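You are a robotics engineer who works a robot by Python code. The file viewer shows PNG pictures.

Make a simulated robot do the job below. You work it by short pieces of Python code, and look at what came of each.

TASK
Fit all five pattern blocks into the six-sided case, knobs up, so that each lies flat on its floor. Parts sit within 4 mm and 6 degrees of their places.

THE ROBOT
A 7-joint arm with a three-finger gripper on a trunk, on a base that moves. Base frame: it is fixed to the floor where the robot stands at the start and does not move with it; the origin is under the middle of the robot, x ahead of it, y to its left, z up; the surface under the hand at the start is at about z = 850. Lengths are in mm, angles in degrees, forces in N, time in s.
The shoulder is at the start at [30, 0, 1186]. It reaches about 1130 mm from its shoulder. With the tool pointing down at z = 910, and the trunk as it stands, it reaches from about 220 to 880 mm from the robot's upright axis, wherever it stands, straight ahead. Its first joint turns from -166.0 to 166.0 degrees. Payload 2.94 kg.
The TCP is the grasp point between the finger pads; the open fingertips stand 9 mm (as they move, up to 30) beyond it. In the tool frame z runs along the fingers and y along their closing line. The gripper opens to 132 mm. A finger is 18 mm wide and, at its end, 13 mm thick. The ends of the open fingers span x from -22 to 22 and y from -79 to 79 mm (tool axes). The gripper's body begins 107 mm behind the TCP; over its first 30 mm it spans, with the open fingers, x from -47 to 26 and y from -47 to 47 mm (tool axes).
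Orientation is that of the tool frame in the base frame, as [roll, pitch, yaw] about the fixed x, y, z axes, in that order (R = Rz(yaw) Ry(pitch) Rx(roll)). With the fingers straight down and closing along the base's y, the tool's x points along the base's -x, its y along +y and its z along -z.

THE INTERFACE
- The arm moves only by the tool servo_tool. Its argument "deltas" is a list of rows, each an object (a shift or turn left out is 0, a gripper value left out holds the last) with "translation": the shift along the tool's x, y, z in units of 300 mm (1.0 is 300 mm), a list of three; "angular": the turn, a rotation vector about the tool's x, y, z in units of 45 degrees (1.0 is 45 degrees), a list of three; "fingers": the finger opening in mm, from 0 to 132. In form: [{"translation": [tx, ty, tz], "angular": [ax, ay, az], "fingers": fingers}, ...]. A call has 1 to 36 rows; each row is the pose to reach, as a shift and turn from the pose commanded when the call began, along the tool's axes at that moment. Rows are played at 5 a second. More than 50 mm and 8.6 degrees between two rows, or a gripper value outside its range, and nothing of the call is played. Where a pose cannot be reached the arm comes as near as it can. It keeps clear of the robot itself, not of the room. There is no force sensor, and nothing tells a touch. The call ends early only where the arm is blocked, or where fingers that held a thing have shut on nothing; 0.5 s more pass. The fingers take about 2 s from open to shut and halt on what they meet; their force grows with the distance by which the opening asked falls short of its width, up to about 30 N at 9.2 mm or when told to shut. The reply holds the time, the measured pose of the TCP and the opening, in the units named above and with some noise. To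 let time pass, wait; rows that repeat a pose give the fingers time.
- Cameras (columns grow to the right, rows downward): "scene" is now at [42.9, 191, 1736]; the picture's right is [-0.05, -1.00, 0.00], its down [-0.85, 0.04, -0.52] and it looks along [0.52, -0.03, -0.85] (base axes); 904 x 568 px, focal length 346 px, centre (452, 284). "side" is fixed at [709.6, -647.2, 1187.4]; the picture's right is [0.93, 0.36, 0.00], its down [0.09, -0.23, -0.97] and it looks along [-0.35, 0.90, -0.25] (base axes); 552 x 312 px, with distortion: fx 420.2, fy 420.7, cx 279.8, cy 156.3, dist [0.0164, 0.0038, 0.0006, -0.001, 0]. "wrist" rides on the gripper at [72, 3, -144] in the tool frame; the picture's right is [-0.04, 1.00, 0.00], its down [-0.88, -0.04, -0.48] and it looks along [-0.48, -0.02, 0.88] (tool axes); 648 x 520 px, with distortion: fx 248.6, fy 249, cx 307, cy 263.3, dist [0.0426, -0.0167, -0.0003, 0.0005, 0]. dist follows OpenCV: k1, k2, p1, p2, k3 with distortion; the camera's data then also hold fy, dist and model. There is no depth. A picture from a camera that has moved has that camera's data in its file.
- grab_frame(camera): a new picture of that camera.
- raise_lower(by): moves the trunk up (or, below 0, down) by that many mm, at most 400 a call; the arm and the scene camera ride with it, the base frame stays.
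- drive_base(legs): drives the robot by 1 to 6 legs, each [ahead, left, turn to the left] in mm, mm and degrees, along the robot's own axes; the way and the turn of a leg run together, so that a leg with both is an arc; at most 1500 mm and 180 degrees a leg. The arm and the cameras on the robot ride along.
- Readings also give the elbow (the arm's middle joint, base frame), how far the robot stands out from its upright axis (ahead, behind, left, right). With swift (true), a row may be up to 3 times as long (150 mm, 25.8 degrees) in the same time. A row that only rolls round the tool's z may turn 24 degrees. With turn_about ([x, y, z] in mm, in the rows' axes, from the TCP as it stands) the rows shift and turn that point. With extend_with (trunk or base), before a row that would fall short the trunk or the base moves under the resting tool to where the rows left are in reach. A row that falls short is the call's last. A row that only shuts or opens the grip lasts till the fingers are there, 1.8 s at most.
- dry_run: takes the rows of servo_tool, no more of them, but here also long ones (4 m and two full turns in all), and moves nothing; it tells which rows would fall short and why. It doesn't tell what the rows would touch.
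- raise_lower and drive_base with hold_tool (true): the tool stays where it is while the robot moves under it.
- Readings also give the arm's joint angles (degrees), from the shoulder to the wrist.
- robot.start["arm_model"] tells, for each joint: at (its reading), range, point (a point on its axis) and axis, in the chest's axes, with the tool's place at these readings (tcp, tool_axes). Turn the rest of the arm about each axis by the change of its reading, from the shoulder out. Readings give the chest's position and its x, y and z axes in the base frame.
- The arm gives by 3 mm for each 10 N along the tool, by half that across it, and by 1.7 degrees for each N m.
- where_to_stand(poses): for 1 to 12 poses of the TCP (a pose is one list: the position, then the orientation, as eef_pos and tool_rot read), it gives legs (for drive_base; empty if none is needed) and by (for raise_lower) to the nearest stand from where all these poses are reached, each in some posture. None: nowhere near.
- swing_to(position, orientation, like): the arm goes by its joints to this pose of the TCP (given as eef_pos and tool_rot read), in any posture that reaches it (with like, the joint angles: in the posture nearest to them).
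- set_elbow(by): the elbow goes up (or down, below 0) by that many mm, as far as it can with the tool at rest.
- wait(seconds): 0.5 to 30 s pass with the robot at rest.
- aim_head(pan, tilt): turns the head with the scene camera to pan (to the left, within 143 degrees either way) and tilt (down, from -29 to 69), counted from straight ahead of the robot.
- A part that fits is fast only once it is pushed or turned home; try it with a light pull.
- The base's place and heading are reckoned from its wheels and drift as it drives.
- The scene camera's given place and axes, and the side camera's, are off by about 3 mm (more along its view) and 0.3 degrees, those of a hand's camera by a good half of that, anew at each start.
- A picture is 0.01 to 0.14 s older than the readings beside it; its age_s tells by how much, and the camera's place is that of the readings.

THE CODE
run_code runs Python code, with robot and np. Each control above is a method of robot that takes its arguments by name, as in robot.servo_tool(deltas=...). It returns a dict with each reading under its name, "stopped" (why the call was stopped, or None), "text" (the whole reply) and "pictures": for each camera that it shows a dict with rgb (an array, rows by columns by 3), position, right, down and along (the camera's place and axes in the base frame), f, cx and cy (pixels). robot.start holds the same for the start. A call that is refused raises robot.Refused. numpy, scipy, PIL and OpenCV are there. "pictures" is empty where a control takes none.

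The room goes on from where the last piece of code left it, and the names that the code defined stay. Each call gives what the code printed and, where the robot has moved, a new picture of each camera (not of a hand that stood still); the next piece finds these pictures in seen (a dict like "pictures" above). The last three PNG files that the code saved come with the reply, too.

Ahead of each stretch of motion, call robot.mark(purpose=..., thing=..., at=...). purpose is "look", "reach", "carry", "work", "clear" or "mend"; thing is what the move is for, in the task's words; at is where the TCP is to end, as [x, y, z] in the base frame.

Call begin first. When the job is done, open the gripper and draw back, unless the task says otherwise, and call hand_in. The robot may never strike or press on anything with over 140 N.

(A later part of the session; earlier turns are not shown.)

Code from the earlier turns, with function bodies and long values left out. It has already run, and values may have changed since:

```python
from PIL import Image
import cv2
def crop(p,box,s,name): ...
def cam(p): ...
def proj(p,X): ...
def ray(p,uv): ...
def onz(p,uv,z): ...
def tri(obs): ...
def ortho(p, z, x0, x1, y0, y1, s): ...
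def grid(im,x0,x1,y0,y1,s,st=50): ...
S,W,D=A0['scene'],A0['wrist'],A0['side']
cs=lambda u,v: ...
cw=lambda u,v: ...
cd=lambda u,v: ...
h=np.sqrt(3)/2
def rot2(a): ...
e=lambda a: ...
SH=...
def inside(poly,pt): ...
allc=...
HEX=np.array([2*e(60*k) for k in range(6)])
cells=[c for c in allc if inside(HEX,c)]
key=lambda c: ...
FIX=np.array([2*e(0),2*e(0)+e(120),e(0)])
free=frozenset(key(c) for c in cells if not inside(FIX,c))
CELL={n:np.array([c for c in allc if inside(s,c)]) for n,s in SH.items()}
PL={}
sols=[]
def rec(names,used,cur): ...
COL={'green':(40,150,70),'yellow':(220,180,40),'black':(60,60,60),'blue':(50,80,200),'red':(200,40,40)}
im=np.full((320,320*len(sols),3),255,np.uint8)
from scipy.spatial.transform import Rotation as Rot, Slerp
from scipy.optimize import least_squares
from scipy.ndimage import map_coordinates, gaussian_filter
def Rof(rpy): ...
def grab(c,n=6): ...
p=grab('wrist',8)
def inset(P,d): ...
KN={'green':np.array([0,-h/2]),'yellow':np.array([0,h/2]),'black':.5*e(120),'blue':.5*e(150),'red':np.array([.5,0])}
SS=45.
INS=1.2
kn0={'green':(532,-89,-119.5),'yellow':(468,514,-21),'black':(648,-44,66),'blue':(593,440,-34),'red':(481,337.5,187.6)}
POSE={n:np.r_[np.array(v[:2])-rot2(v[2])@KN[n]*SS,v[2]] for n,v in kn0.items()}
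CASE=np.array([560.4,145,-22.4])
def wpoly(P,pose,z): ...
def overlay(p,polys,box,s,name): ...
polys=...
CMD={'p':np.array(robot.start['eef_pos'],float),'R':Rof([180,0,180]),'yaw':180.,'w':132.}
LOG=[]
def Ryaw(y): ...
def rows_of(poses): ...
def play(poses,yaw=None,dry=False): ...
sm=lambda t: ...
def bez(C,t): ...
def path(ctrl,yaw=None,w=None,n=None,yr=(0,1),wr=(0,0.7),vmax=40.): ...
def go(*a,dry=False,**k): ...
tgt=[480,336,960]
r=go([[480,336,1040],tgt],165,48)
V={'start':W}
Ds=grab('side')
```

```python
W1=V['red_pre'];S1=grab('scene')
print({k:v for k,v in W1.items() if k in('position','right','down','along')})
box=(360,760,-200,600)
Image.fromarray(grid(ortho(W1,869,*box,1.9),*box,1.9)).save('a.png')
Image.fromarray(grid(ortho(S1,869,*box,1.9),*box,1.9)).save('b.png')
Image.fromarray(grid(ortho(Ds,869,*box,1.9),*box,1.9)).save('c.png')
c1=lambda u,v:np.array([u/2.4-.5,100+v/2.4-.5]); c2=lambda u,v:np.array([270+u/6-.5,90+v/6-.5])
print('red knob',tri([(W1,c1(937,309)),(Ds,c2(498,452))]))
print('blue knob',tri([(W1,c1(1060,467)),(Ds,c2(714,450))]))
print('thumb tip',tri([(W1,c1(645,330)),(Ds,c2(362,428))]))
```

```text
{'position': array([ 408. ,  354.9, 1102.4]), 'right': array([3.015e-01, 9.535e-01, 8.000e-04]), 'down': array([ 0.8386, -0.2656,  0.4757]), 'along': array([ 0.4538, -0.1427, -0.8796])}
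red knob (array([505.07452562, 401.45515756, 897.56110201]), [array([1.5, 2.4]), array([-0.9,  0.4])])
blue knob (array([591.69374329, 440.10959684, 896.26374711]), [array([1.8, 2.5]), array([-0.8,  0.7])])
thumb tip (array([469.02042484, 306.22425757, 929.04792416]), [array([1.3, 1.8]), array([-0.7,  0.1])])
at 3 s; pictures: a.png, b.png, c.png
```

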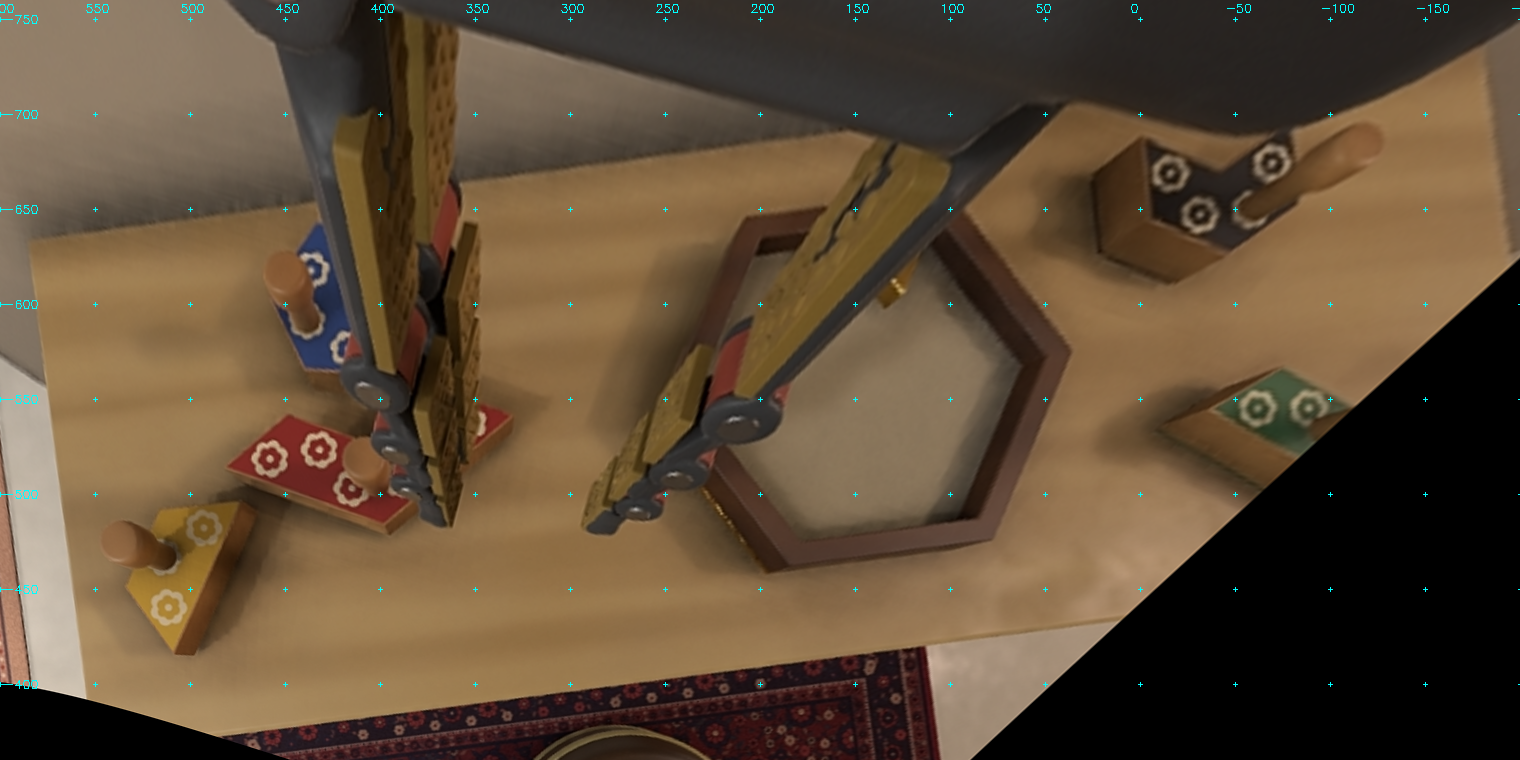

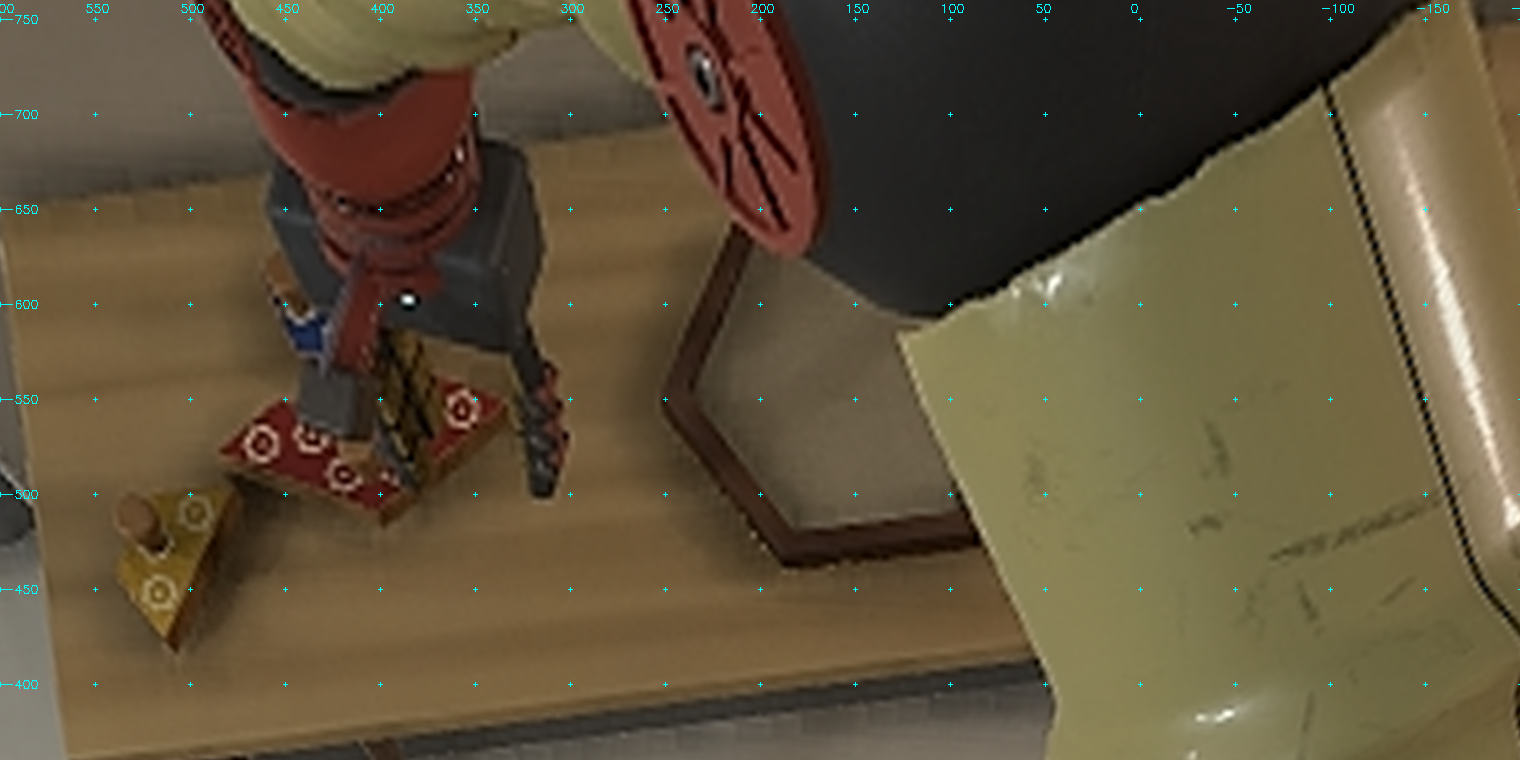

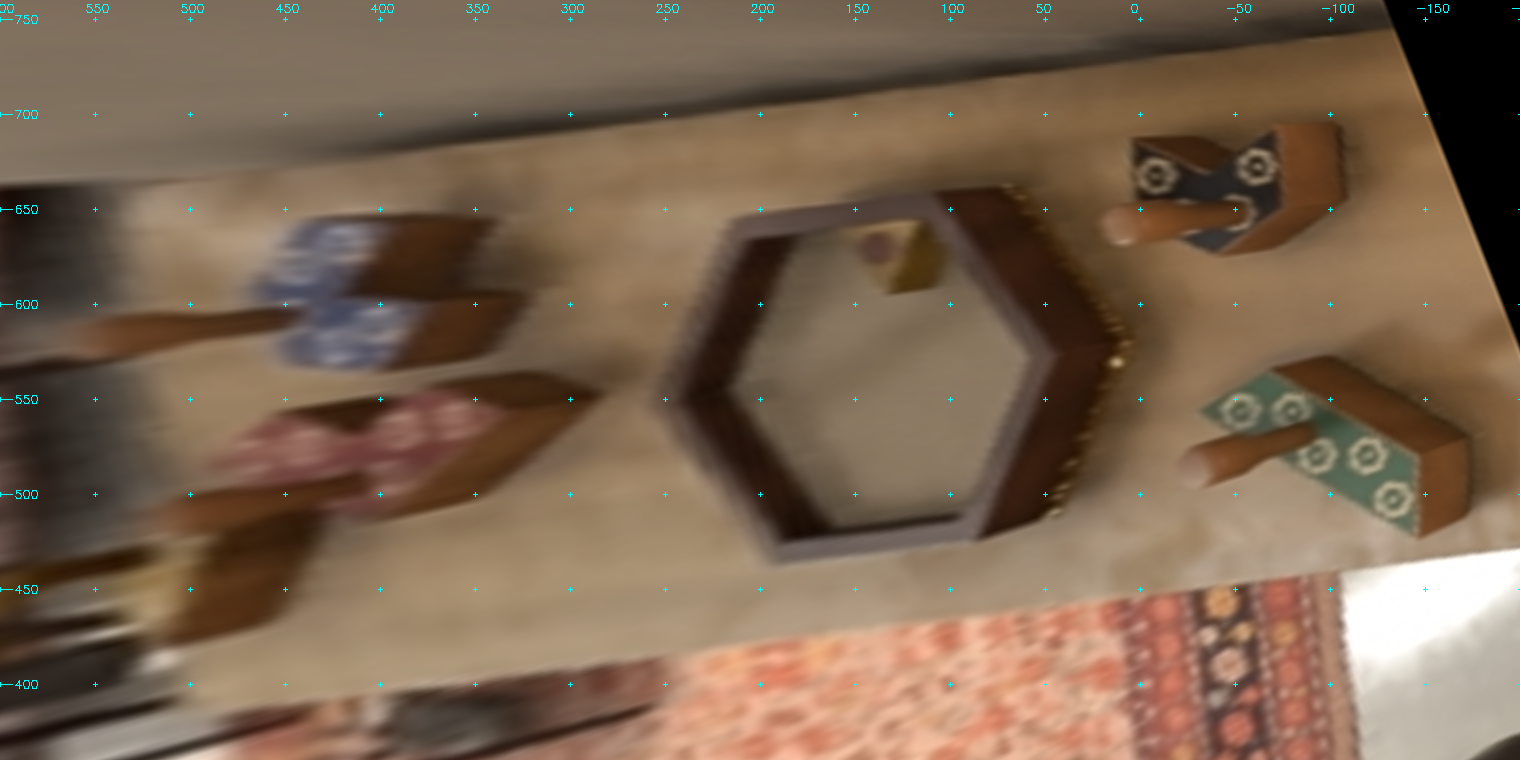

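```python
crop(W1,(440,55,570,195),8,'a.png');crop(W1,(315,180,485,325),8,'b.png');crop(W1,(70,225,280,390),7,'c.png')
```

```text
at 3 s; pictures: a.png, b.png, c.png
```

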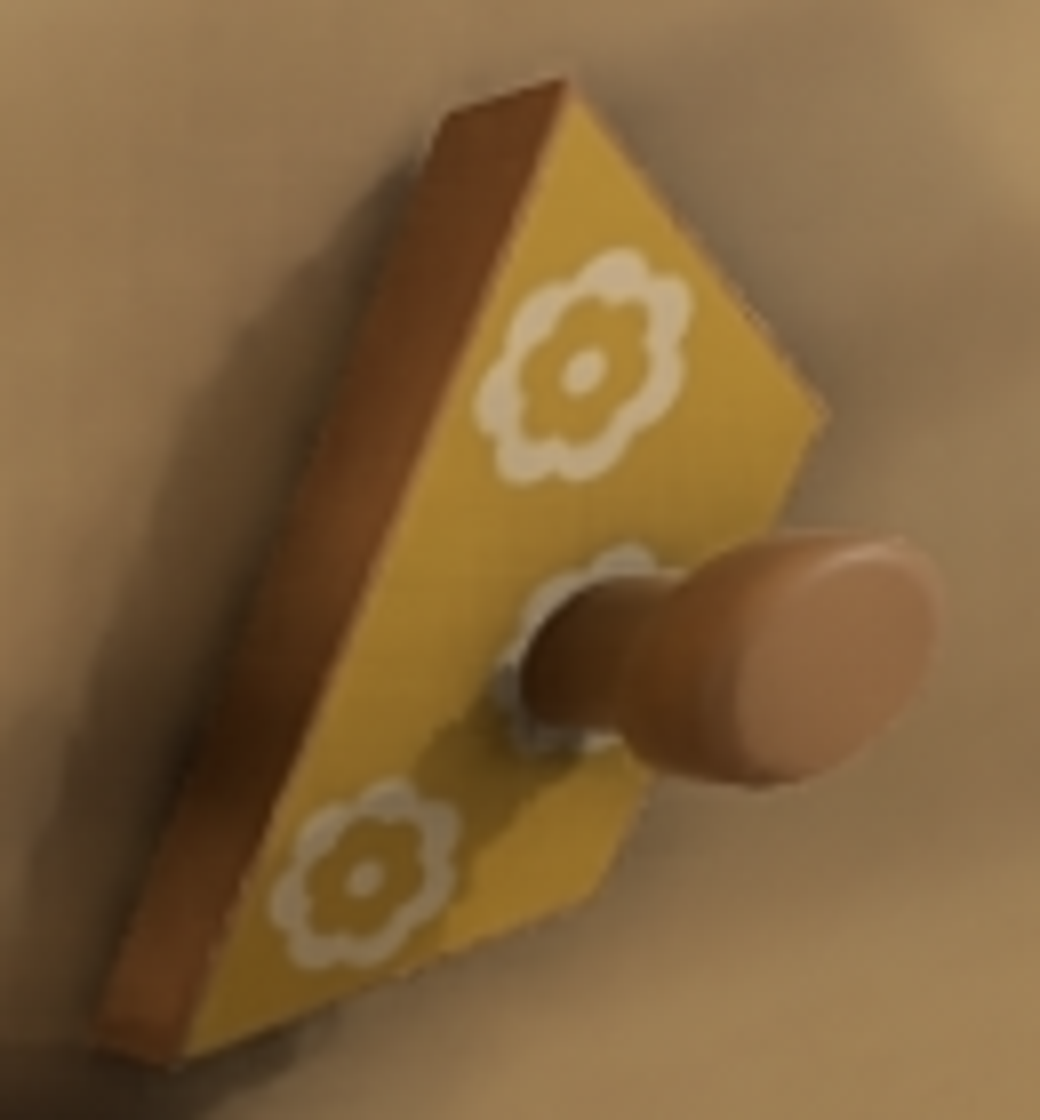

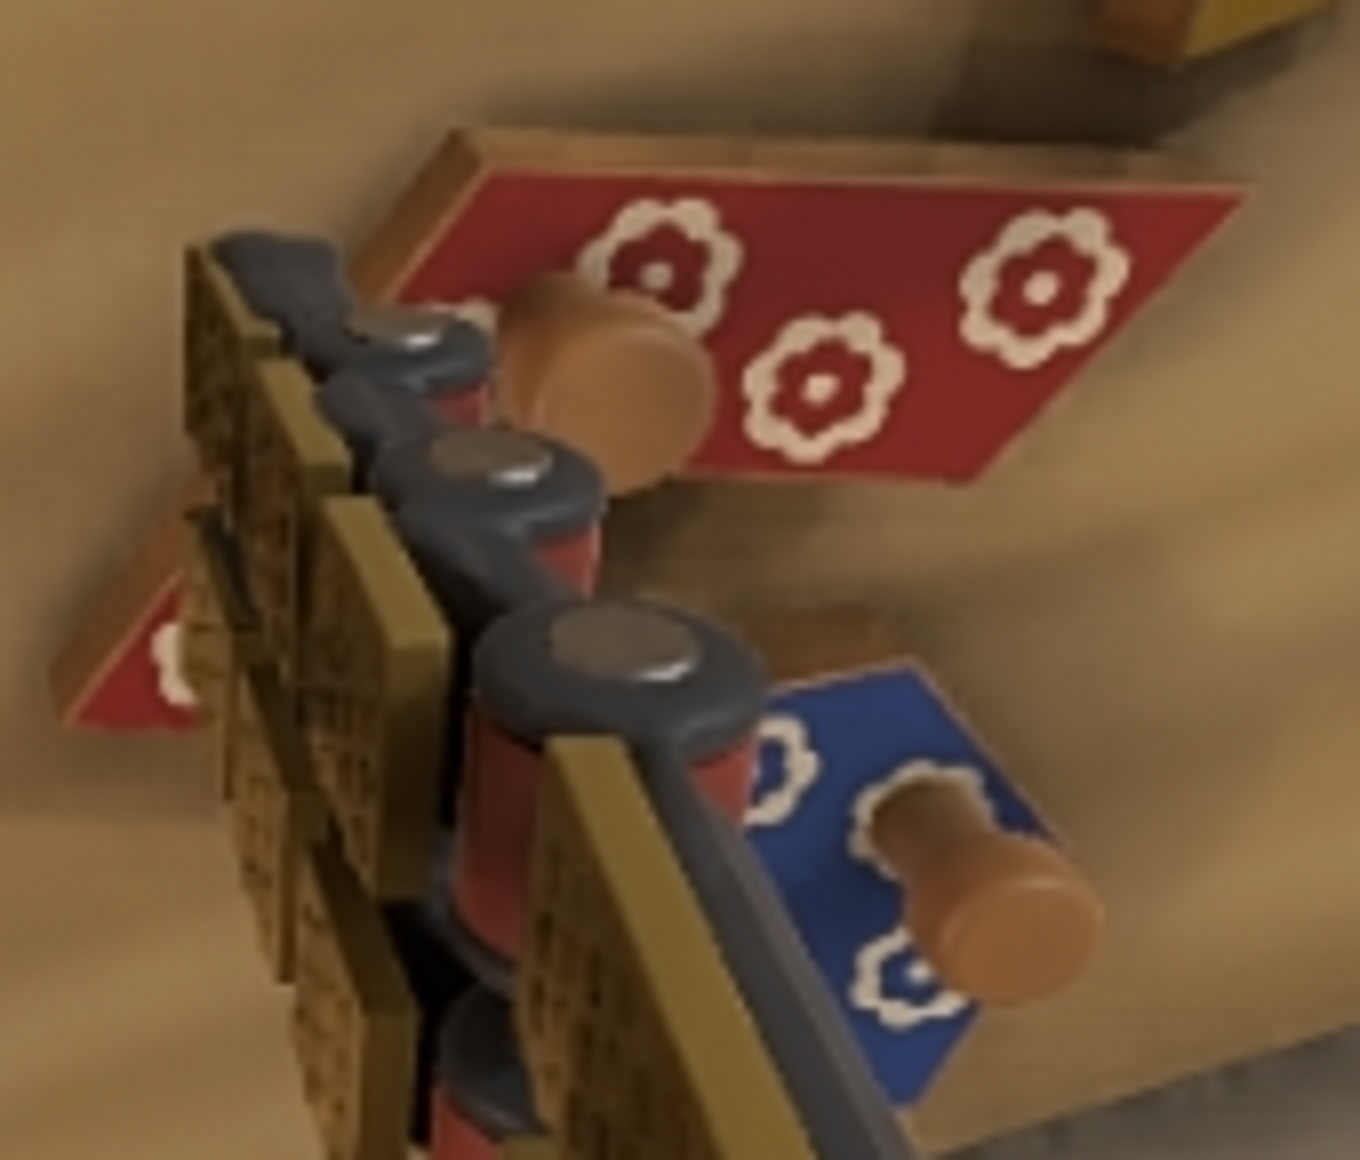

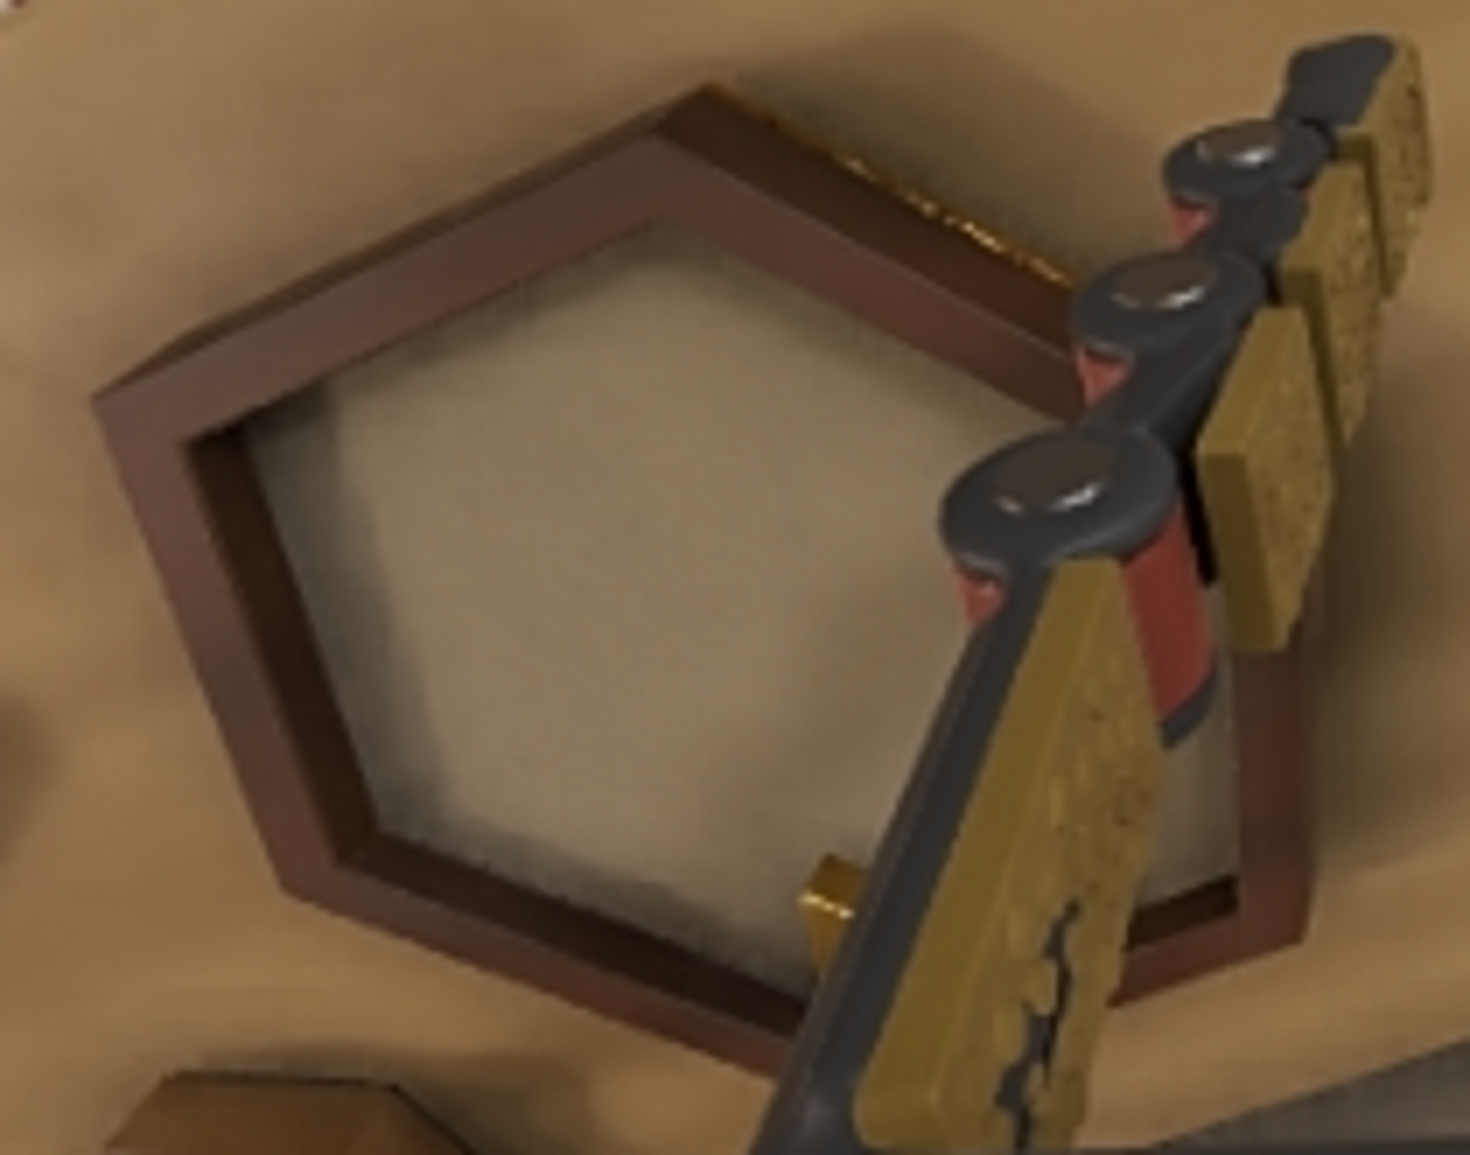

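```python
def corr(p,c):
    R,C,K,d=cam(p); q=dict(p)
    R2=Rot.from_rotvec(np.radians(c[3:6])).as_matrix()@R
    q['position']=C+R.T@np.array(c[:3]); q['right'],q['down'],q['along']=R2
    return q
_s=4;_g=(np.arange(-46,47))/_s;_r=np.hypot(*np.meshgrid(_g,_g))
TM=gaussian_filter((((_r>6.3)&(_r<9.9))|(_r<1.9)).astype(np.float32),3);MK=(_r<11.4).astype(np.float32)
CH={'red':1,'yellow':2,'blue':0,'green':0,'black':1}
def flowers(p,n,pose,z,s=None,rng=5,thr=.72):
    s=s or G['s'];out=[]
    for i,X in enumerate(wpoly(CELL[n]*s,pose,z)):
        uv=proj(p,X)
        if not(6<uv[0]<p['rgb'].shape[1]-6 and 6<uv[1]<p['rgb'].shape[0]-6): continue
        m=11.5+rng
        o=ortho(p,z,X[0]-m-.26,X[0]+m,X[1]-m-.26,X[1]+m,_s)[...,CH[n]].astype(np.float32)
        M=np.nan_to_num(cv2.matchTemplate(o,TM,cv2.TM_CCOEFF_NORMED,mask=MK),posinf=0,neginf=0)
        a,b=np.unravel_index(M.argmax(),M.shape)
        if M[a,b]<thr or a in(0,M.shape[0]-1) or b in(0,M.shape[1]-1): continue
        f=lambda l,c,r:.5*(l-r)/(l-2*c+r)
        aa=a+f(*M[a-1:a+2,b]);bb=b+f(*M[a,b-1:b+2])
        Y=np.array([X[0]+m-(aa+46)/_s,X[1]+m-(bb+46)/_s,z])
        out.append((i,proj(p,Y),float(M[a,b])))
    return out
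def edgepts(p,A,B,rng=2.,step=3.,mask=None,sign=0,thr=3.,m0=4.,chan=None):
    # A,B: 3D ends; returns (t, uv, normal); normal points to the right of A->B seen from above (outside of a CCW polygon)
    L=np.linalg.norm(B-A);ts=np.arange(m0,L-m0,step)/L;out=[]
    img=p['rgb'].astype(float); g=img.mean(2) if chan is None else img@np.array(chan)
    d=(B-A)/L;nw=np.array([d[1],-d[0],0])
    for t in ts:
        X=A+t*(B-A);u=proj(p,X);tg=proj(p,X+d)-u;tg/=np.linalg.norm(tg);nn=np.array([tg[1],-tg[0]])
        if nn@(proj(p,X+nw)-u)<0: nn=-nn
        if not(4<u[0]<g.shape[1]-5 and 4<u[1]<g.shape[0]-5): continue
        if mask is not None and mask[int(round(u[1])),int(round(u[0]))]: continue
        k=np.arange(-rng-1,rng+1.01,.25)
        pr=np.mean([map_coordinates(g,(u+o*tg+k[:,None]*nn)[:,::-1].T,order=1) for o in(-1,0,1)],0)
        gr=np.gradient(gaussian_filter(pr,2,mode='nearest'))*4
        gr=np.abs(gr) if sign==0 else gr*sign
        j=4+np.argmax(gr[4:-4])
        if gr[j]<thr or j in(4,len(k)-5): continue
        off=k[j]+.25*.5*(gr[j-1]-gr[j+1])/(gr[j-1]-2*gr[j]+gr[j+1])
        out.append((t,u+off*nn,nn))
    return out
def caseline(kind,k,pose,g):
    r,z={'it':(g['ri'],g['zr']),'ot':(g['ro'],g['zr']),'ib':(g['ri'],g['zf'])}[kind]
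    P=wpoly(HEX[[k,(k+1)%6]]/2*r,pose,z);return P[0],P[1]
def caseobs(p,pose,g,mask,rng=2.,skip=()):
    out=[];C=np.array(p['position'])
    for k in range(6):
        A,B=caseline('it',k,pose,g);d=(B-A)/np.linalg.norm(B-A);nw=np.array([d[1],-d[0],0])
        A2,B2=caseline('ib',k,pose,g);M=(A+B)/2;M2=(A2+B2)/2
        tg=proj(p,M+d)-proj(p,M);tg/=np.linalg.norm(tg);dd=proj(p,M2)-proj(p,M);wpx=abs(tg[0]*dd[1]-tg[1]*dd[0])
        far=(C-A)@nw<0
        todo=[]
        if not far: todo.append(('it',-1,4))
        elif wpx>3.5: todo+= [('it',1,2),('ib',-1,4)]
        else: todo.append(('ib',-1,4))
        if (C-caseline('ot',k,pose,g)[0])@nw<0: todo.append(('ot',1,4))
        for kind,sg,th in todo:
            if (kind,k) in skip or kind in skip: continue
            E=edgepts(p,*caseline(kind,k,pose,g),rng=rng,mask=mask,sign=sg,thr=th)
            if k==0 and kind!='ot': E=[x for x in E if x[0]>.62]
            if len(E)>2: out.append((kind,k,np.array([x[0] for x in E]),np.array([x[1] for x in E]),np.array([x[2] for x in E])))
    return out
def mk(polys,shape=(520,648)):
    m=np.zeros(shape,np.uint8)
    for P in polys: cv2.fillPoly(m,[np.array(P,np.int32)],1)
    return cv2.dilate(m,np.ones((7,7),np.uint8))
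BODY=[(10,520),(60,445),(100,412),(185,405),(190,388),(418,382),(425,368),(470,366),(505,402),(545,435),(605,520)]
M132=mk([BODY,[(212,250),(200,241),(150,265),(66,335),(110,415),(170,410),(140,355),(212,275)],[(405,214),(470,225),(568,285),(510,405),(425,380),(440,330),(400,275)]])
M48=mk([BODY,[(274,229),(252,229),(203,293),(205,325),(168,410),(225,390),(245,325),(276,255)],[(336,207),(358,207),(412,262),(450,370),(378,386),(338,275)]])
G={'s':45.,'zt':868.5,'ri':92.,'ro':105.4,'zr':871.,'zf':860.}
POSE['green']=POSE['green']+np.array([-5,-9,0])
OBJ={n:POSE[n].copy() for n in POSE};OBJ['red1']=np.r_[np.array([505,401.5])-rot2(189)@KN['red']*45,189];OBJ['case']=CASE.copy()
OBJ['yellow'][:2]=np.array([468,514])-rot2(-21)@np.array([0,.577])*45
OBJ['blue'][:2]=np.array([592,440])-rot2(-34)@(.577*e(150))*45
CAL={'wrist':np.zeros(6),'side':np.zeros(6),'scene':np.zeros(6)}
VIEWS={'w0':dict(p=W,cam='wrist',objs=['red','green','yellow','blue','black','case'],mask=M132),
       'w1':dict(p=W1,cam='wrist',objs=['red1','green','yellow','blue','black','case'],mask=M48),
       's0':dict(p=S,cam='scene',objs=['red','green','yellow','case'],mask=mk([[(430,262),(460,272),(458,308),(444,308),(430,280)]],(568,904))),
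       'd0':dict(p=D,cam='side',objs=['green','black','case'],mask=None)}
for v in VIEWS.values(): v['c']=np.zeros(6)
base=lambda o:o.rstrip('0123456789')
def cp(v): return corr(v['p'],CAL[v['cam']]+v['c'])
def observe(v,rng=5,erng=2.):
    p=cp(v);v['fl']={};v['ce']=[]
    for o in v['objs']:
        if base(o)=='case': v['ce']=caseobs(p,OBJ[o],G,v['mask'],erng,v.get('skip',()));v['co']=o
        else: v['fl'][o]=flowers(p,base(o),OBJ[o],G['zt']+DZ.get(o,0),rng=rng)
DZ={}
def vres(v,p,obj,g):
    R=[]
    for o,F in v['fl'].items():
        if F:
            X=wpoly(CELL[base(o)][[f[0] for f in F]]*g['s'],obj[o],g['zt']+DZ.get(o,0))
            R.append(((proj(p,X)-np.array([f[1] for f in F]))/.15).ravel())
    for kind,k,t,uv,nn in v['ce']:
        A,B=caseline(kind,k,obj[v['co']],g)
        R.append(((proj(p,A+t[:,None]*(B-A))-uv)*nn).sum(1)/.5)
    return np.concatenate(R) if R else np.zeros(0)
def bundle(verbose=True):
    gk=list(G);ok=list(OBJ);ck=list(CAL);vk=list(VIEWS)
    x0=np.concatenate([[G[k] for k in gk]]+[OBJ[k] for k in ok]+[CAL[k] for k in ck]+[VIEWS[k]['c'] for k in vk])
    def un(x):
        i=len(gk);g=dict(zip(gk,x[:i]));ob={k:x[i+3*j:i+3*j+3] for j,k in enumerate(ok)};i+=3*len(ok)
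        ca={k:x[i+6*j:i+6*j+6] for j,k in enumerate(ck)};i+=6*len(ck)
        vc={k:x[i+6*j:i+6*j+6] for j,k in enumerate(vk)};return g,ob,ca,vc
    def f(dx):
        x=x0+dx;g,ob,ca,vc=un(x);R=[dx/100]
        for k in vk:
            v=VIEWS[k];r=vres(v,corr(v['p'],ca[v['cam']]+vc[k]),ob,g)
            R.append(np.sign(r)*np.sqrt(4*np.log1p(r*r/4)))
            R.append(vc[k]/np.array([.4,.4,.4,.08,.08,.08]))
        for k in ck: R.append(ca[k]/np.array([2,2,3,.2,.2,.2])/(.6 if k=='wrist' else 1))
        return np.concatenate(R)
    so=least_squares(f,np.zeros_like(x0),method='lm',max_nfev=12*len(x0))
    g,ob,ca,vc=un(x0+so.x);G.update(g);OBJ.update(ob);CAL.update(ca)
    for k in vk: VIEWS[k]['c']=vc[k]
    if verbose:
        print({k:round(float(x),2) for k,x in G.items()});print({k:x.round(2).tolist() for k,x in OBJ.items()});print({k:x.round(2).tolist() for k,x in CAL.items()})
        for k,v in VIEWS.items():
            r=vres(v,cp(v),OBJ,G);print(k,v['c'].round(2),{o:len(F) for o,F in v['fl'].items()},len(r),'rms',np.sqrt(np.mean(r*r)).round(2))
np.set_printoptions(suppress=True,precision=2,linewidth=160)
for it in range(3):
    for v in VIEWS.values(): observe(v,7 if it==0 else 3,2.5 if it==0 else 1.5)
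    bundle(it==2)
def model(v,ins=1.2):
    L=[]
    for o in v['objs']:
        if base(o)=='case': L+=[wpoly(HEX/2*r,OBJ[o],G['zr']) for r in (G['ri'],G['ro'])]+[wpoly(FIX*G['s'],OBJ[o],G['zr'])]
        else: L.append(wpoly(inset(SH[base(o)]*G['s'],ins),OBJ[o],G['zt']+DZ.get(o,0)))
    return L
v=VIEWS['w1'];overlay(cp(v),model(v),(300,50,580,330),5,'a.png');overlay(cp(v),model(v),(0,220,290,440),5,'b.png')
v=VIEWS['w0'];overlay(cp(v),model(v),(70,190,490,350),3.7,'c.png')
```

```text
{'s': 45.99, 'zt': 869.01, 'ri': 92.55, 'ro': 106.32, 'zr': 869.19, 'zf': 858.66}
{'green': [543.93, -110.25, -119.98], 'yellow': [457.34, 491.6, -24.3], 'black': [669.6, -38.7, 65.41], 'blue': [604.41, 415.68, -34.41], 'red': [503.47, 340.74, 186.73], 'red1': [529.49, 407.04, 190.25], 'case': [561.13, 144.47, -22.82]}
{'wrist': [0.25, 0.39, 0.41, -0.03, -0.19, -0.21], 'side': [0.34, -0.07, -0.98, 0.13, 0.11, 0.04], 'scene': [0.77, 0.61, -0.23, 0.19, -0.06, 0.18]}
w0 [ 0.2   0.07  0.02 -0.04 -0.05 -0.05] {'red': 6, 'green': 5, 'yellow': 1, 'blue': 4, 'black': 2} 268 rms 0.44
w1 [-0.17 -0.03  0.    0.02 -0.03 -0.05] {'red1': 3, 'green': 1, 'yellow': 2, 'blue': 0, 'black': 3} 234 rms 0.69
s0 [ 0.03  0.02 -0.    0.03 -0.01  0.03] {'red': 2, 'green': 4, 'yellow': 2} 179 rms 0.32
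d0 [ 0.01 -0.   -0.02  0.02  0.02  0.01] {'green': 3, 'black': 2} 263 rms 0.44
at 3 s; pictures: a.png, b.png, c.png
```

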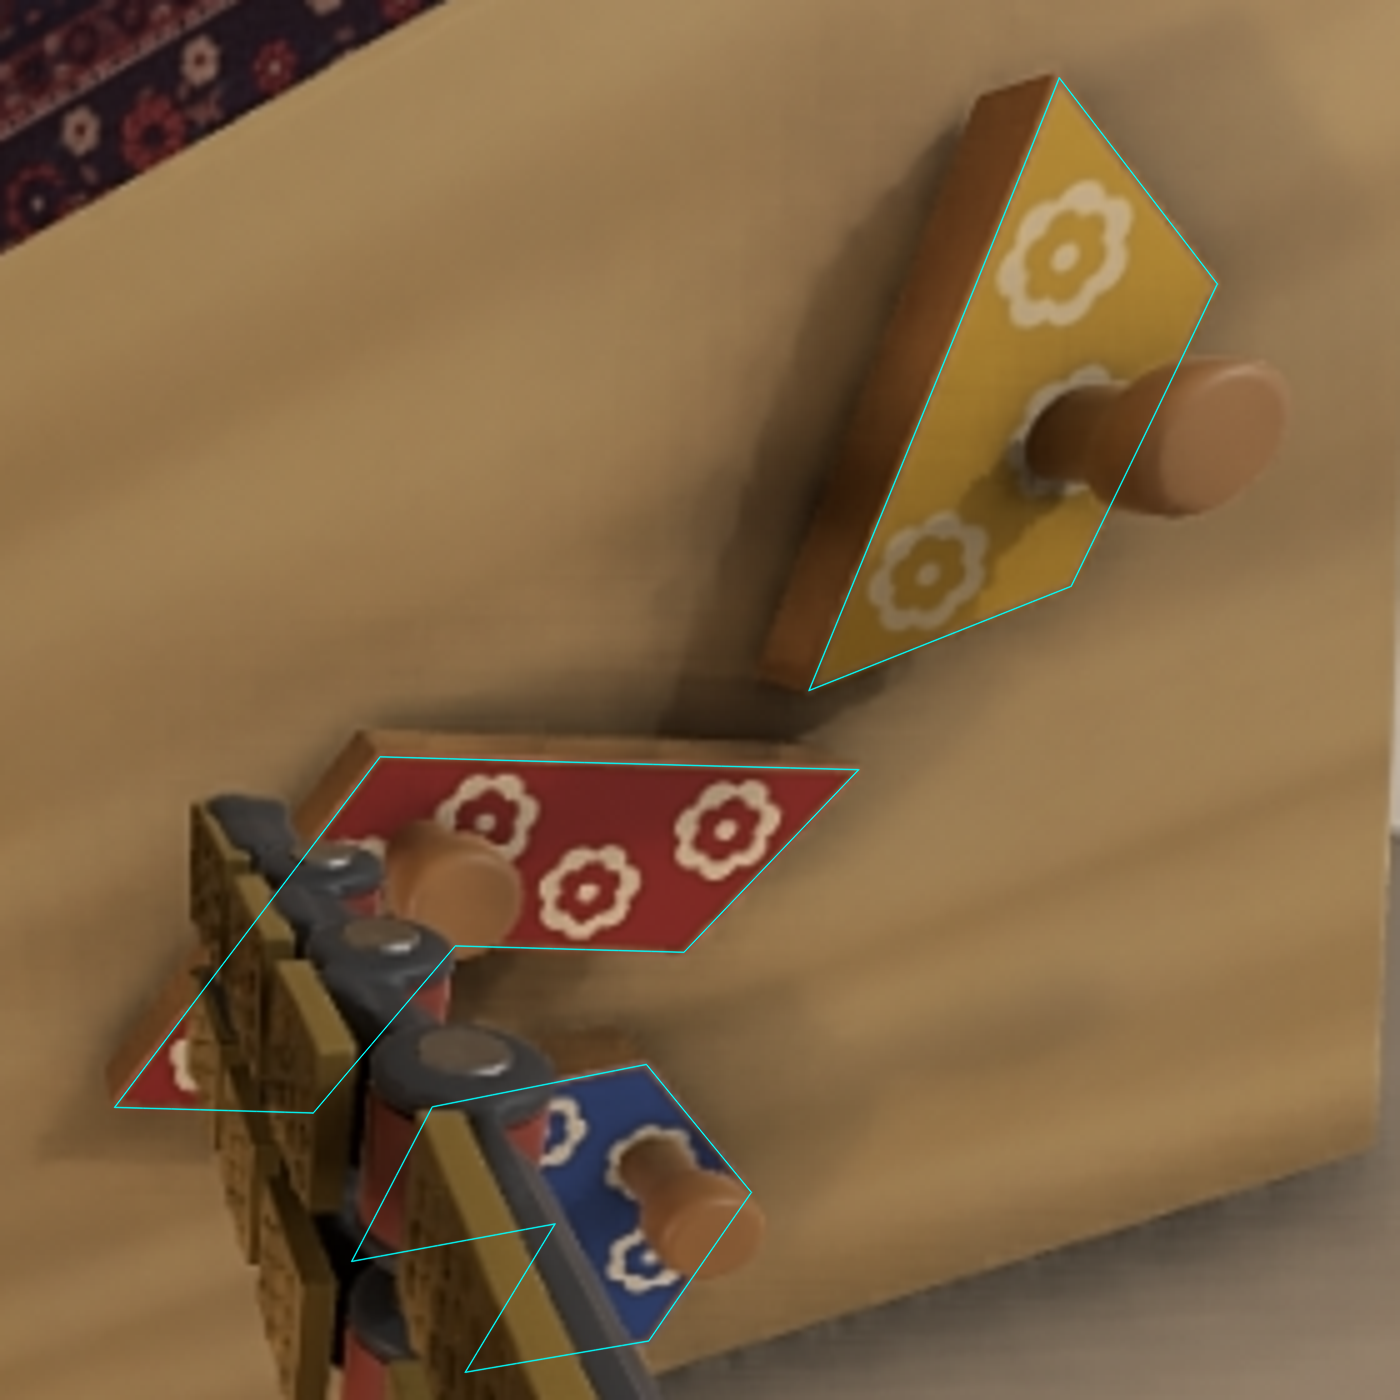

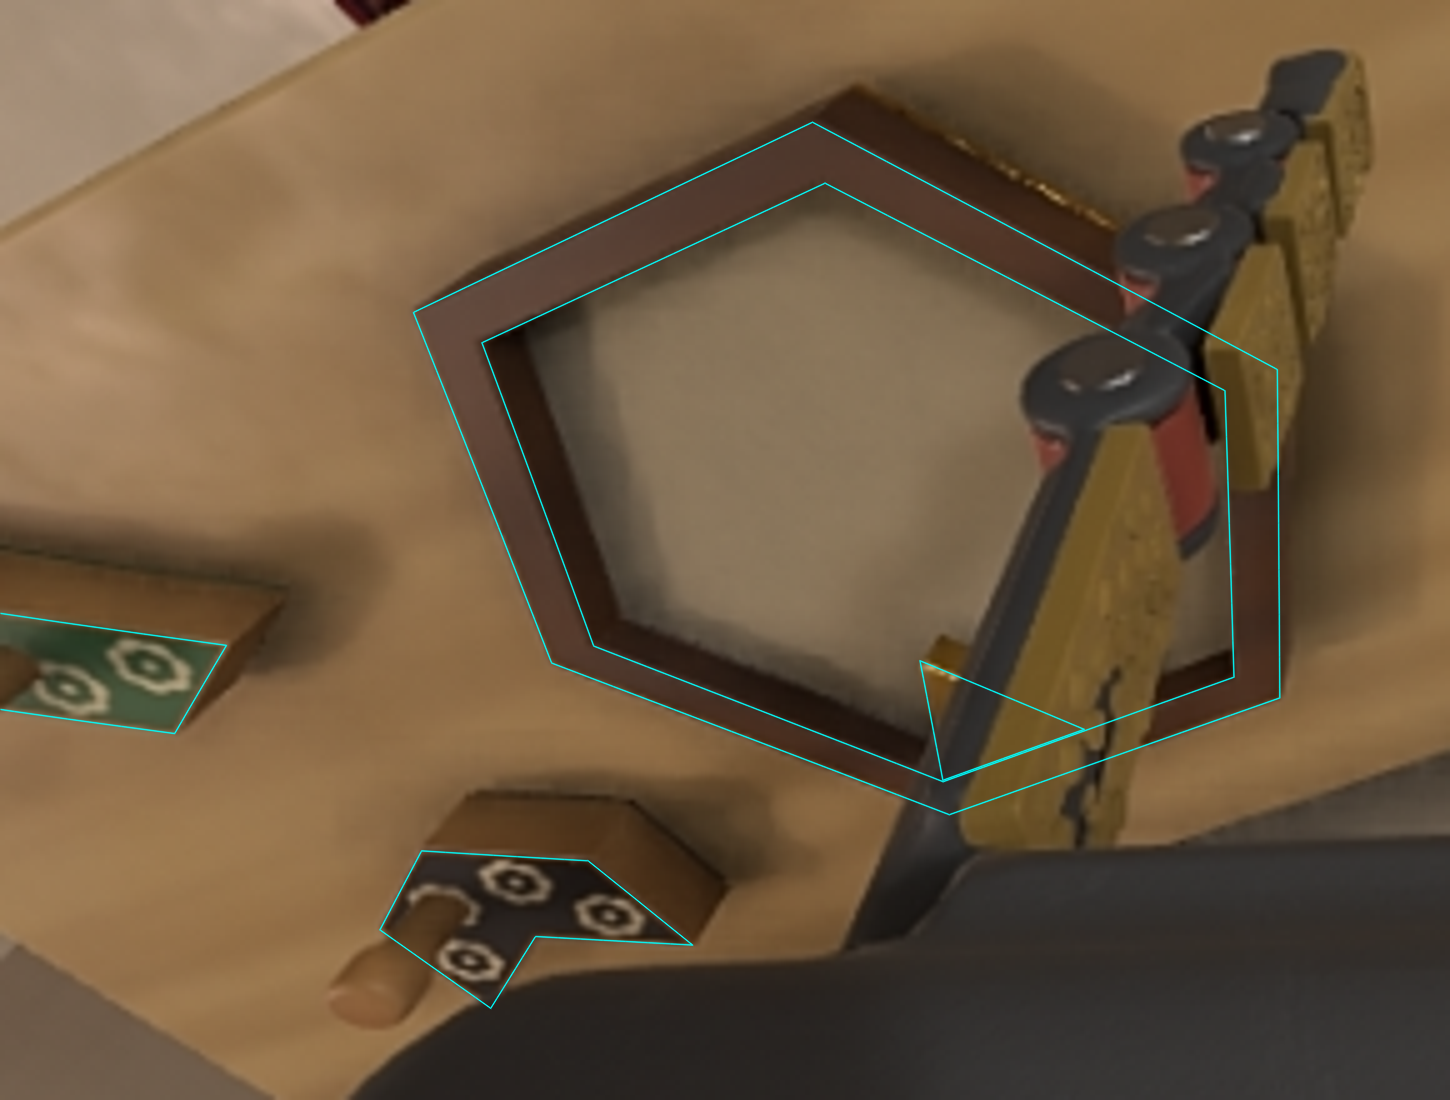

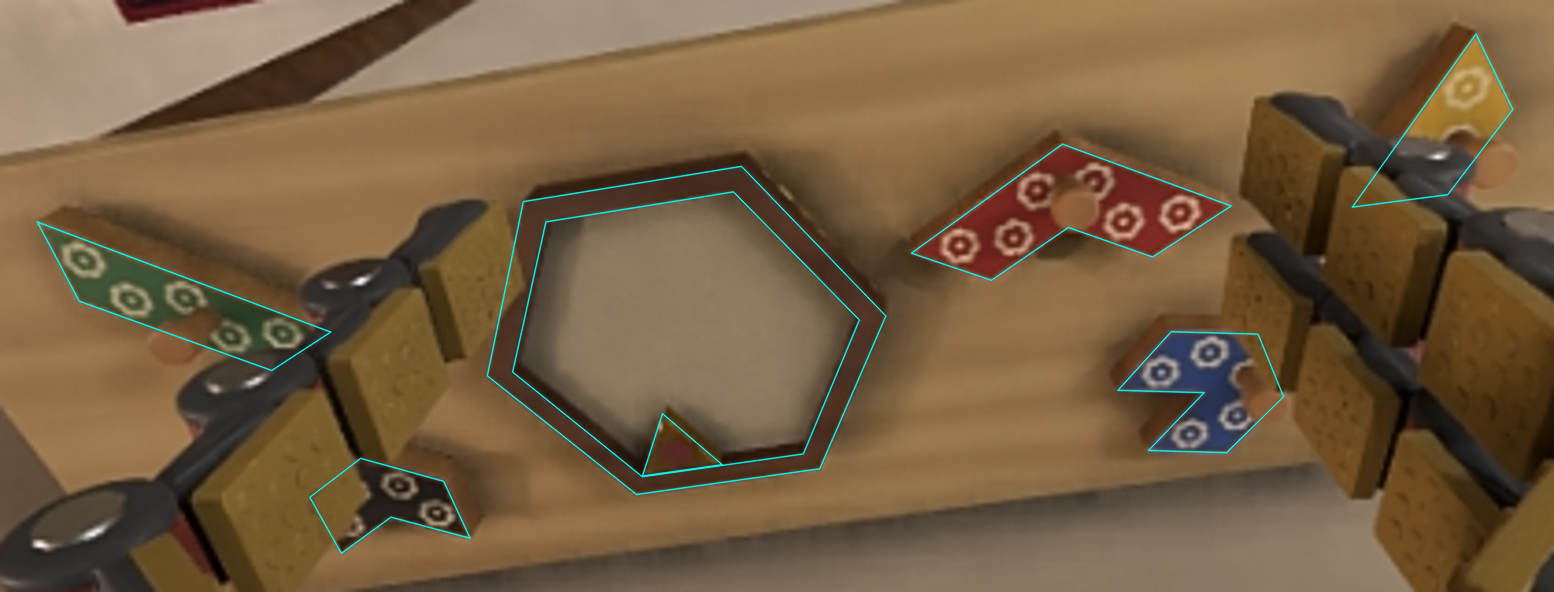

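```python
w0,w1,s0,d0=[cp(VIEWS[k]) for k in('w0','w1','s0','d0')]
ca=lambda u,v:np.array([440+u/8-.5,55+v/8-.5]);cb=lambda u,v:np.array([315+u/8-.5,180+v/8-.5]);cc=lambda u,v:np.array([70+u/7-.5,225+v/7-.5])
K={'green':[(s0,cs(1262,289)),(w0,cw(287,431)),(d0,cd(444,697))],
 'red':[(s0,cs(497,397)),(w0,cw(1022,320)),(d0,cd(645,240))],
 'red1':[(w1,cb(625,410)),(d0,c2(498,452))],
 'yellow':[(w1,ca(838,660)),(w0,cw(1362,283)),(d0,cd(706,143))],
 'blue':[(w1,cb(1024,942)),(w0,cw(1178,478)),(d0,cd(954,209))],
 'black':[(w1,np.array([362/5-.5,220+1006/5-.5])),(d0,cd(928,713))]}
for o,ob in K.items():
    X,rs=tri(ob);print(o,X,rs,'local',rot2(-OBJ[o][2])@(X[:2]-OBJ[o][:2]))
def toolcam(p,r):
    Rt=Rof(r['tool_rot']);q=dict(p);q['position']=Rt.T@(np.array(p['position'])-r['eef_pos'])
    for k in('right','down','along'): q[k]=Rt.T@np.array(p[k])
    return q
T1=toolcam(w1,LOG[0][1]);print(T1['position'],toolcam(W1,LOG[0][1])['position'],toolcam(W,robot.start)['position'])
def onx(p,uv,x):
    C,Dd=ray(p,uv);return (C+Dd*((x-C[0])/Dd[:,0])[:,None])[0]
for nm,uv in [('f distal tip',cb(188,248)),('f distal root',cb(245,335)),('f mid root',cb(303,467)),('f 3 root',cb(388,648))]: print(nm,onx(T1,uv,22))
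for nm,uv in [('t distal tip',cc(1412,40)),('t distal root',cc(1372,130)),('t mid root',cc(1318,268)),('t 3 root',cc(1243,455))]: print(nm,onx(T1,uv,9))
# knob profile from the side picture
Xg=tri(K['green'])[0]
for nm,u,v_ in [('head L top',403,705),('head R top',486,705),('head L bot',404,738),('stem L',416,765),('stem R',470,765),('foot',418,808)]:
    C,Dd=ray(d0,cd(u,v_));n_=np.r_[(Xg-C)[:2],0];P=C+Dd[0]*((Xg-C)@n_)/(Dd[0]@n_);print(nm,np.linalg.norm((P-Xg)[:2]).round(1),P[2].round(1))
v=VIEWS['d0'];overlay(d0,model(v)+[wpoly(inset(SH[n]*46,1.2),OBJ[n],851) for n in('green','black')],(245,235,425,300),8,'a.png')
print('table back',onz(d0,[cd(1340,1090),cd(1135,250)],851),onz(w1,[c1(1381,430),c1(570,692)],851))
```

```text
green [531.36 -89.55 898.06] [array([-0.1, -0.1]), array([0.1, 0.1]), array([-0.5,  0.1])] local [-11.65 -21.24]
red [479.67 337.84 897.78] [array([0.2, 0. ]), array([0.4, 0.1]), array([-0.,  0.])] local [23.98  0.09]
red1 [506.06 403.12 896.16] [array([-0.7, -1.1]), array([ 0.4, -0.2])] local [23.75 -0.31]
yellow [467.12 516.01 897.34] [array([-1.5, -1.3]), array([0.2, 0.1]), array([ 0.3, -0.2])] local [-1.13 26.27]
blue [592.28 439.58 896.65] [array([-0.8, -0.9]), array([0.2, 0.3]), array([ 0.1, -0.1])] local [-23.51  12.87]
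black [647.04 -53.53 898.06] [array([0.1, 0.2]), array([-0.2,  0.1])] local [-22.87  14.34]
[  73.5     1.85 -143.83] [  74.02    1.79 -144.03] [  73.85    1.1  -144.38]
f distal tip [22.   22.56 28.26]
f distal root [22.   24.26  4.62]
f mid root [ 22.    24.33 -22.  ]
f 3 root [ 22.    24.68 -47.69]
t distal tip [  9.   -26.29  29.71]
t distal root [  9.   -27.22   6.28]
t mid root [  9.  -27.7 -21. ]
t 3 root [  9.   -28.27 -47.25]
head L top 9.7 895.8
head R top 11.3 896.4
head L bot 9.3 886.7
stem L 6.2 879.2
stem R 7.6 879.7
foot 5.5 867.2
table back [[ 746.28 -107.2   851.  ]
 [ 662.71  565.05  851.  ]] [[653.59 605.75 851.  ]
 [713.41 145.7  851.  ]]
at 3 s; pictures: a.png
```

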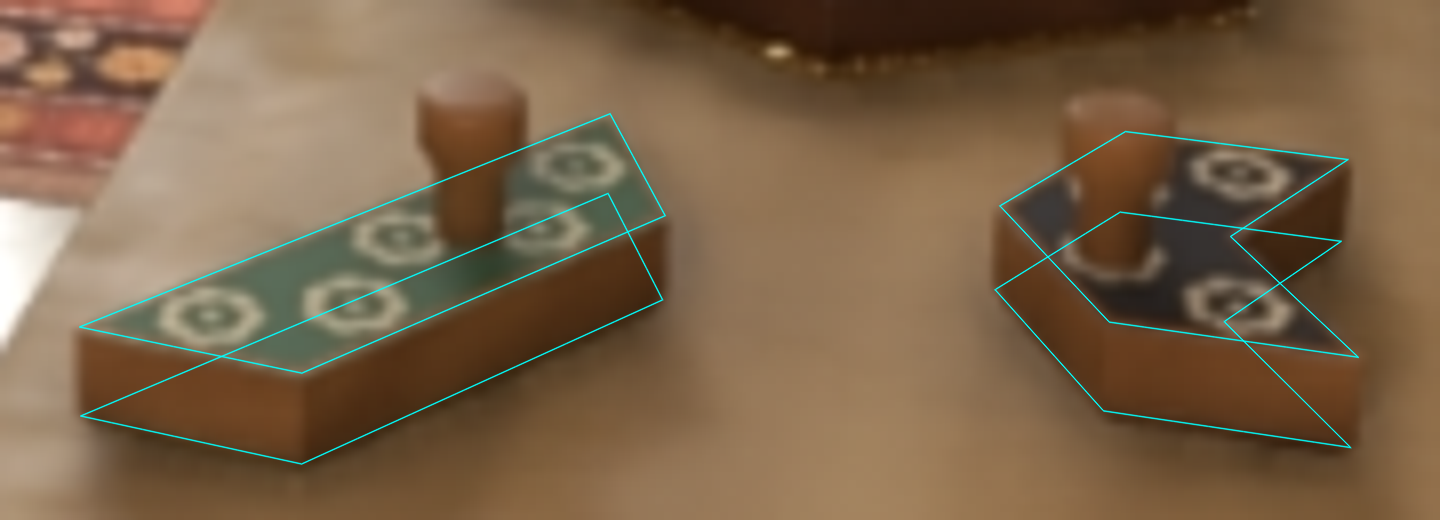

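```python
KN={'green':np.array([-11.6,-21.2]),'yellow':np.array([0,26.55]),'black':26.55*e(150),'blue':26.55*e(150),'red':np.array([24.,0])}
CAMT=np.array([72.,3.4,-144.])
RCT=cam(T1)[0]   # camera axes in the tool frame
def tcp_of(p):
    R,C,_,_=cam(p);Rt=R.T@RCT;return C-Rt@CAMT,Rt
def knob(o): return OBJ[o][:2]+rot2(OBJ[o][2])@KN[base(o)]
BIAS=tcp_of(w1)[0]-CMD['p'];print(BIAS)
k=knob('red1');tgt=np.r_[k,908.]
robot.mark(purpose='reach',thing='red pattern block',at=tgt.tolist())
t=tgt-BIAS
r=go([t+[0,0,56],t+[0,0,50],t+[0,0,30],t],168,None,n=8,yr=(0,.6))
def addview(name,objs,mask,rng=5,erng=2.,**kw):
    v=dict(p=grab('wrist'),cam='wrist',objs=objs,mask=mask,c=np.zeros(6),**kw);VIEWS[name]=v;observe(v,rng,erng);return v
v=addview('w2',['red1','yellow','blue','case'],M48);bundle();observe(v,3,1.5);bundle()
print(tcp_of(cp(v))[0],tcp_of(v['p'])[0],knob('red1'),toolcam(v['p'],r)['position'])
overlay(cp(v),model(v),(0,0,648,420),2.4,'a.png')
```

```text
[-2.65 -3.41 -1.67]
t 5.2 stopped None pos [506.4, 405.4, 907.7] rot [-179.9, 0.2, 167.8] w 47.7 | err [-2.1 -0.8 -2. ] [-0.14 -0.17 -0.2 ] j [-40.3, 28.8, 29.5, 81.4, -0.2, 39.8, 52.7]
{'s': 46.11, 'zt': 868.11, 'ri': 92.72, 'ro': 106.91, 'zr': 868.17, 'zf': 857.93}
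{'green': [544.8, -110.54, -119.99], 'yellow': [458.2, 492.77, -24.28], 'black': [670.82, -38.93, 65.4], 'blue': [605.63, 416.48, -34.51], 'red': [504.41, 341.51, 186.71], 'red1': [530.41, 407.83, 190.12], 'case': [562.09, 144.79, -22.78]}
{'wrist': [0.52, 0.43, 0.61, -0.04, -0.21, -0.24], 'side': [0.86, 0.33, -3.32, 0.13, 0.11, 0.02], 'scene': [0.6, 0.86, -1.44, 0.15, -0.05, 0.16]}
w0 [ 0.44  0.16 -0.06  0.01 -0.03 -0.04] {'red': 6, 'green': 5, 'yellow': 1, 'blue': 4, 'black': 2} 268 rms 0.43
w1 [ 0.25  0.13  0.21  0.04 -0.04 -0.05] {'red1': 3, 'green': 1, 'yellow': 2, 'blue': 0, 'black': 3} 234 rms 0.75
s0 [ 0.02  0.03 -0.03  0.02 -0.01  0.03] {'red': 2, 'green': 4, 'yellow': 2} 179 rms 0.31
d0 [ 0.03  0.01 -0.06  0.02  0.02  0.  ] {'green': 3, 'black': 2} 263 rms 0.48
w2 [-0.64 -0.24 -0.11 -0.07 -0.02 -0.02] {'red1': 2, 'yellow': 2, 'blue': 3} 206 rms 0.51
{'s': 46.11, 'zt': 868.11, 'ri': 92.7, 'ro': 106.92, 'zr': 868.17, 'zf': 857.95}
{'green': [544.78, -110.55, -119.99], 'yellow': [458.18, 492.75, -24.28], 'black': [670.8, -38.93, 65.41], 'blue': [605.59, 416.46, -34.51], 'red': [504.39, 341.49, 186.71], 'red1': [530.39, 407.81, 190.12], 'case': [562.06, 144.79, -22.77]}
{'wrist': [0.52, 0.44, 0.61, -0.05, -0.2, -0.24], 'side': [0.87, 0.34, -3.32, 0.13, 0.11, 0.02], 'scene': [0.59, 0.86, -1.43, 0.16, -0.05, 0.16]}
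w0 [ 0.45  0.16 -0.07  0.01 -0.03 -0.04] {'red': 6, 'green': 5, 'yellow': 1, 'blue': 4, 'black': 2} 268 rms 0.43
w1 [ 0.25  0.13  0.2   0.04 -0.04 -0.05] {'red1': 3, 'green': 1, 'yellow': 2, 'blue': 0, 'black': 3} 234 rms 0.76
s0 [ 0.02  0.03 -0.03  0.02 -0.01  0.03] {'red': 2, 'green': 4, 'yellow': 2} 179 rms 0.31
d0 [ 0.03  0.01 -0.06  0.02  0.02  0.  ] {'green': 3, 'black': 2} 263 rms 0.48
w2 [-0.64 -0.24 -0.11 -0.08 -0.02 -0.02] {'red1': 2, 'yellow': 2, 'blue': 3} 207 rms 0.53
[506.67 404.63 908.12] [506.44 404.16 908.63] [506.76 403.6 ] [  72.      2.9  -144.76]
at 5 s; pictures: scene, wrist, side, a.png
```

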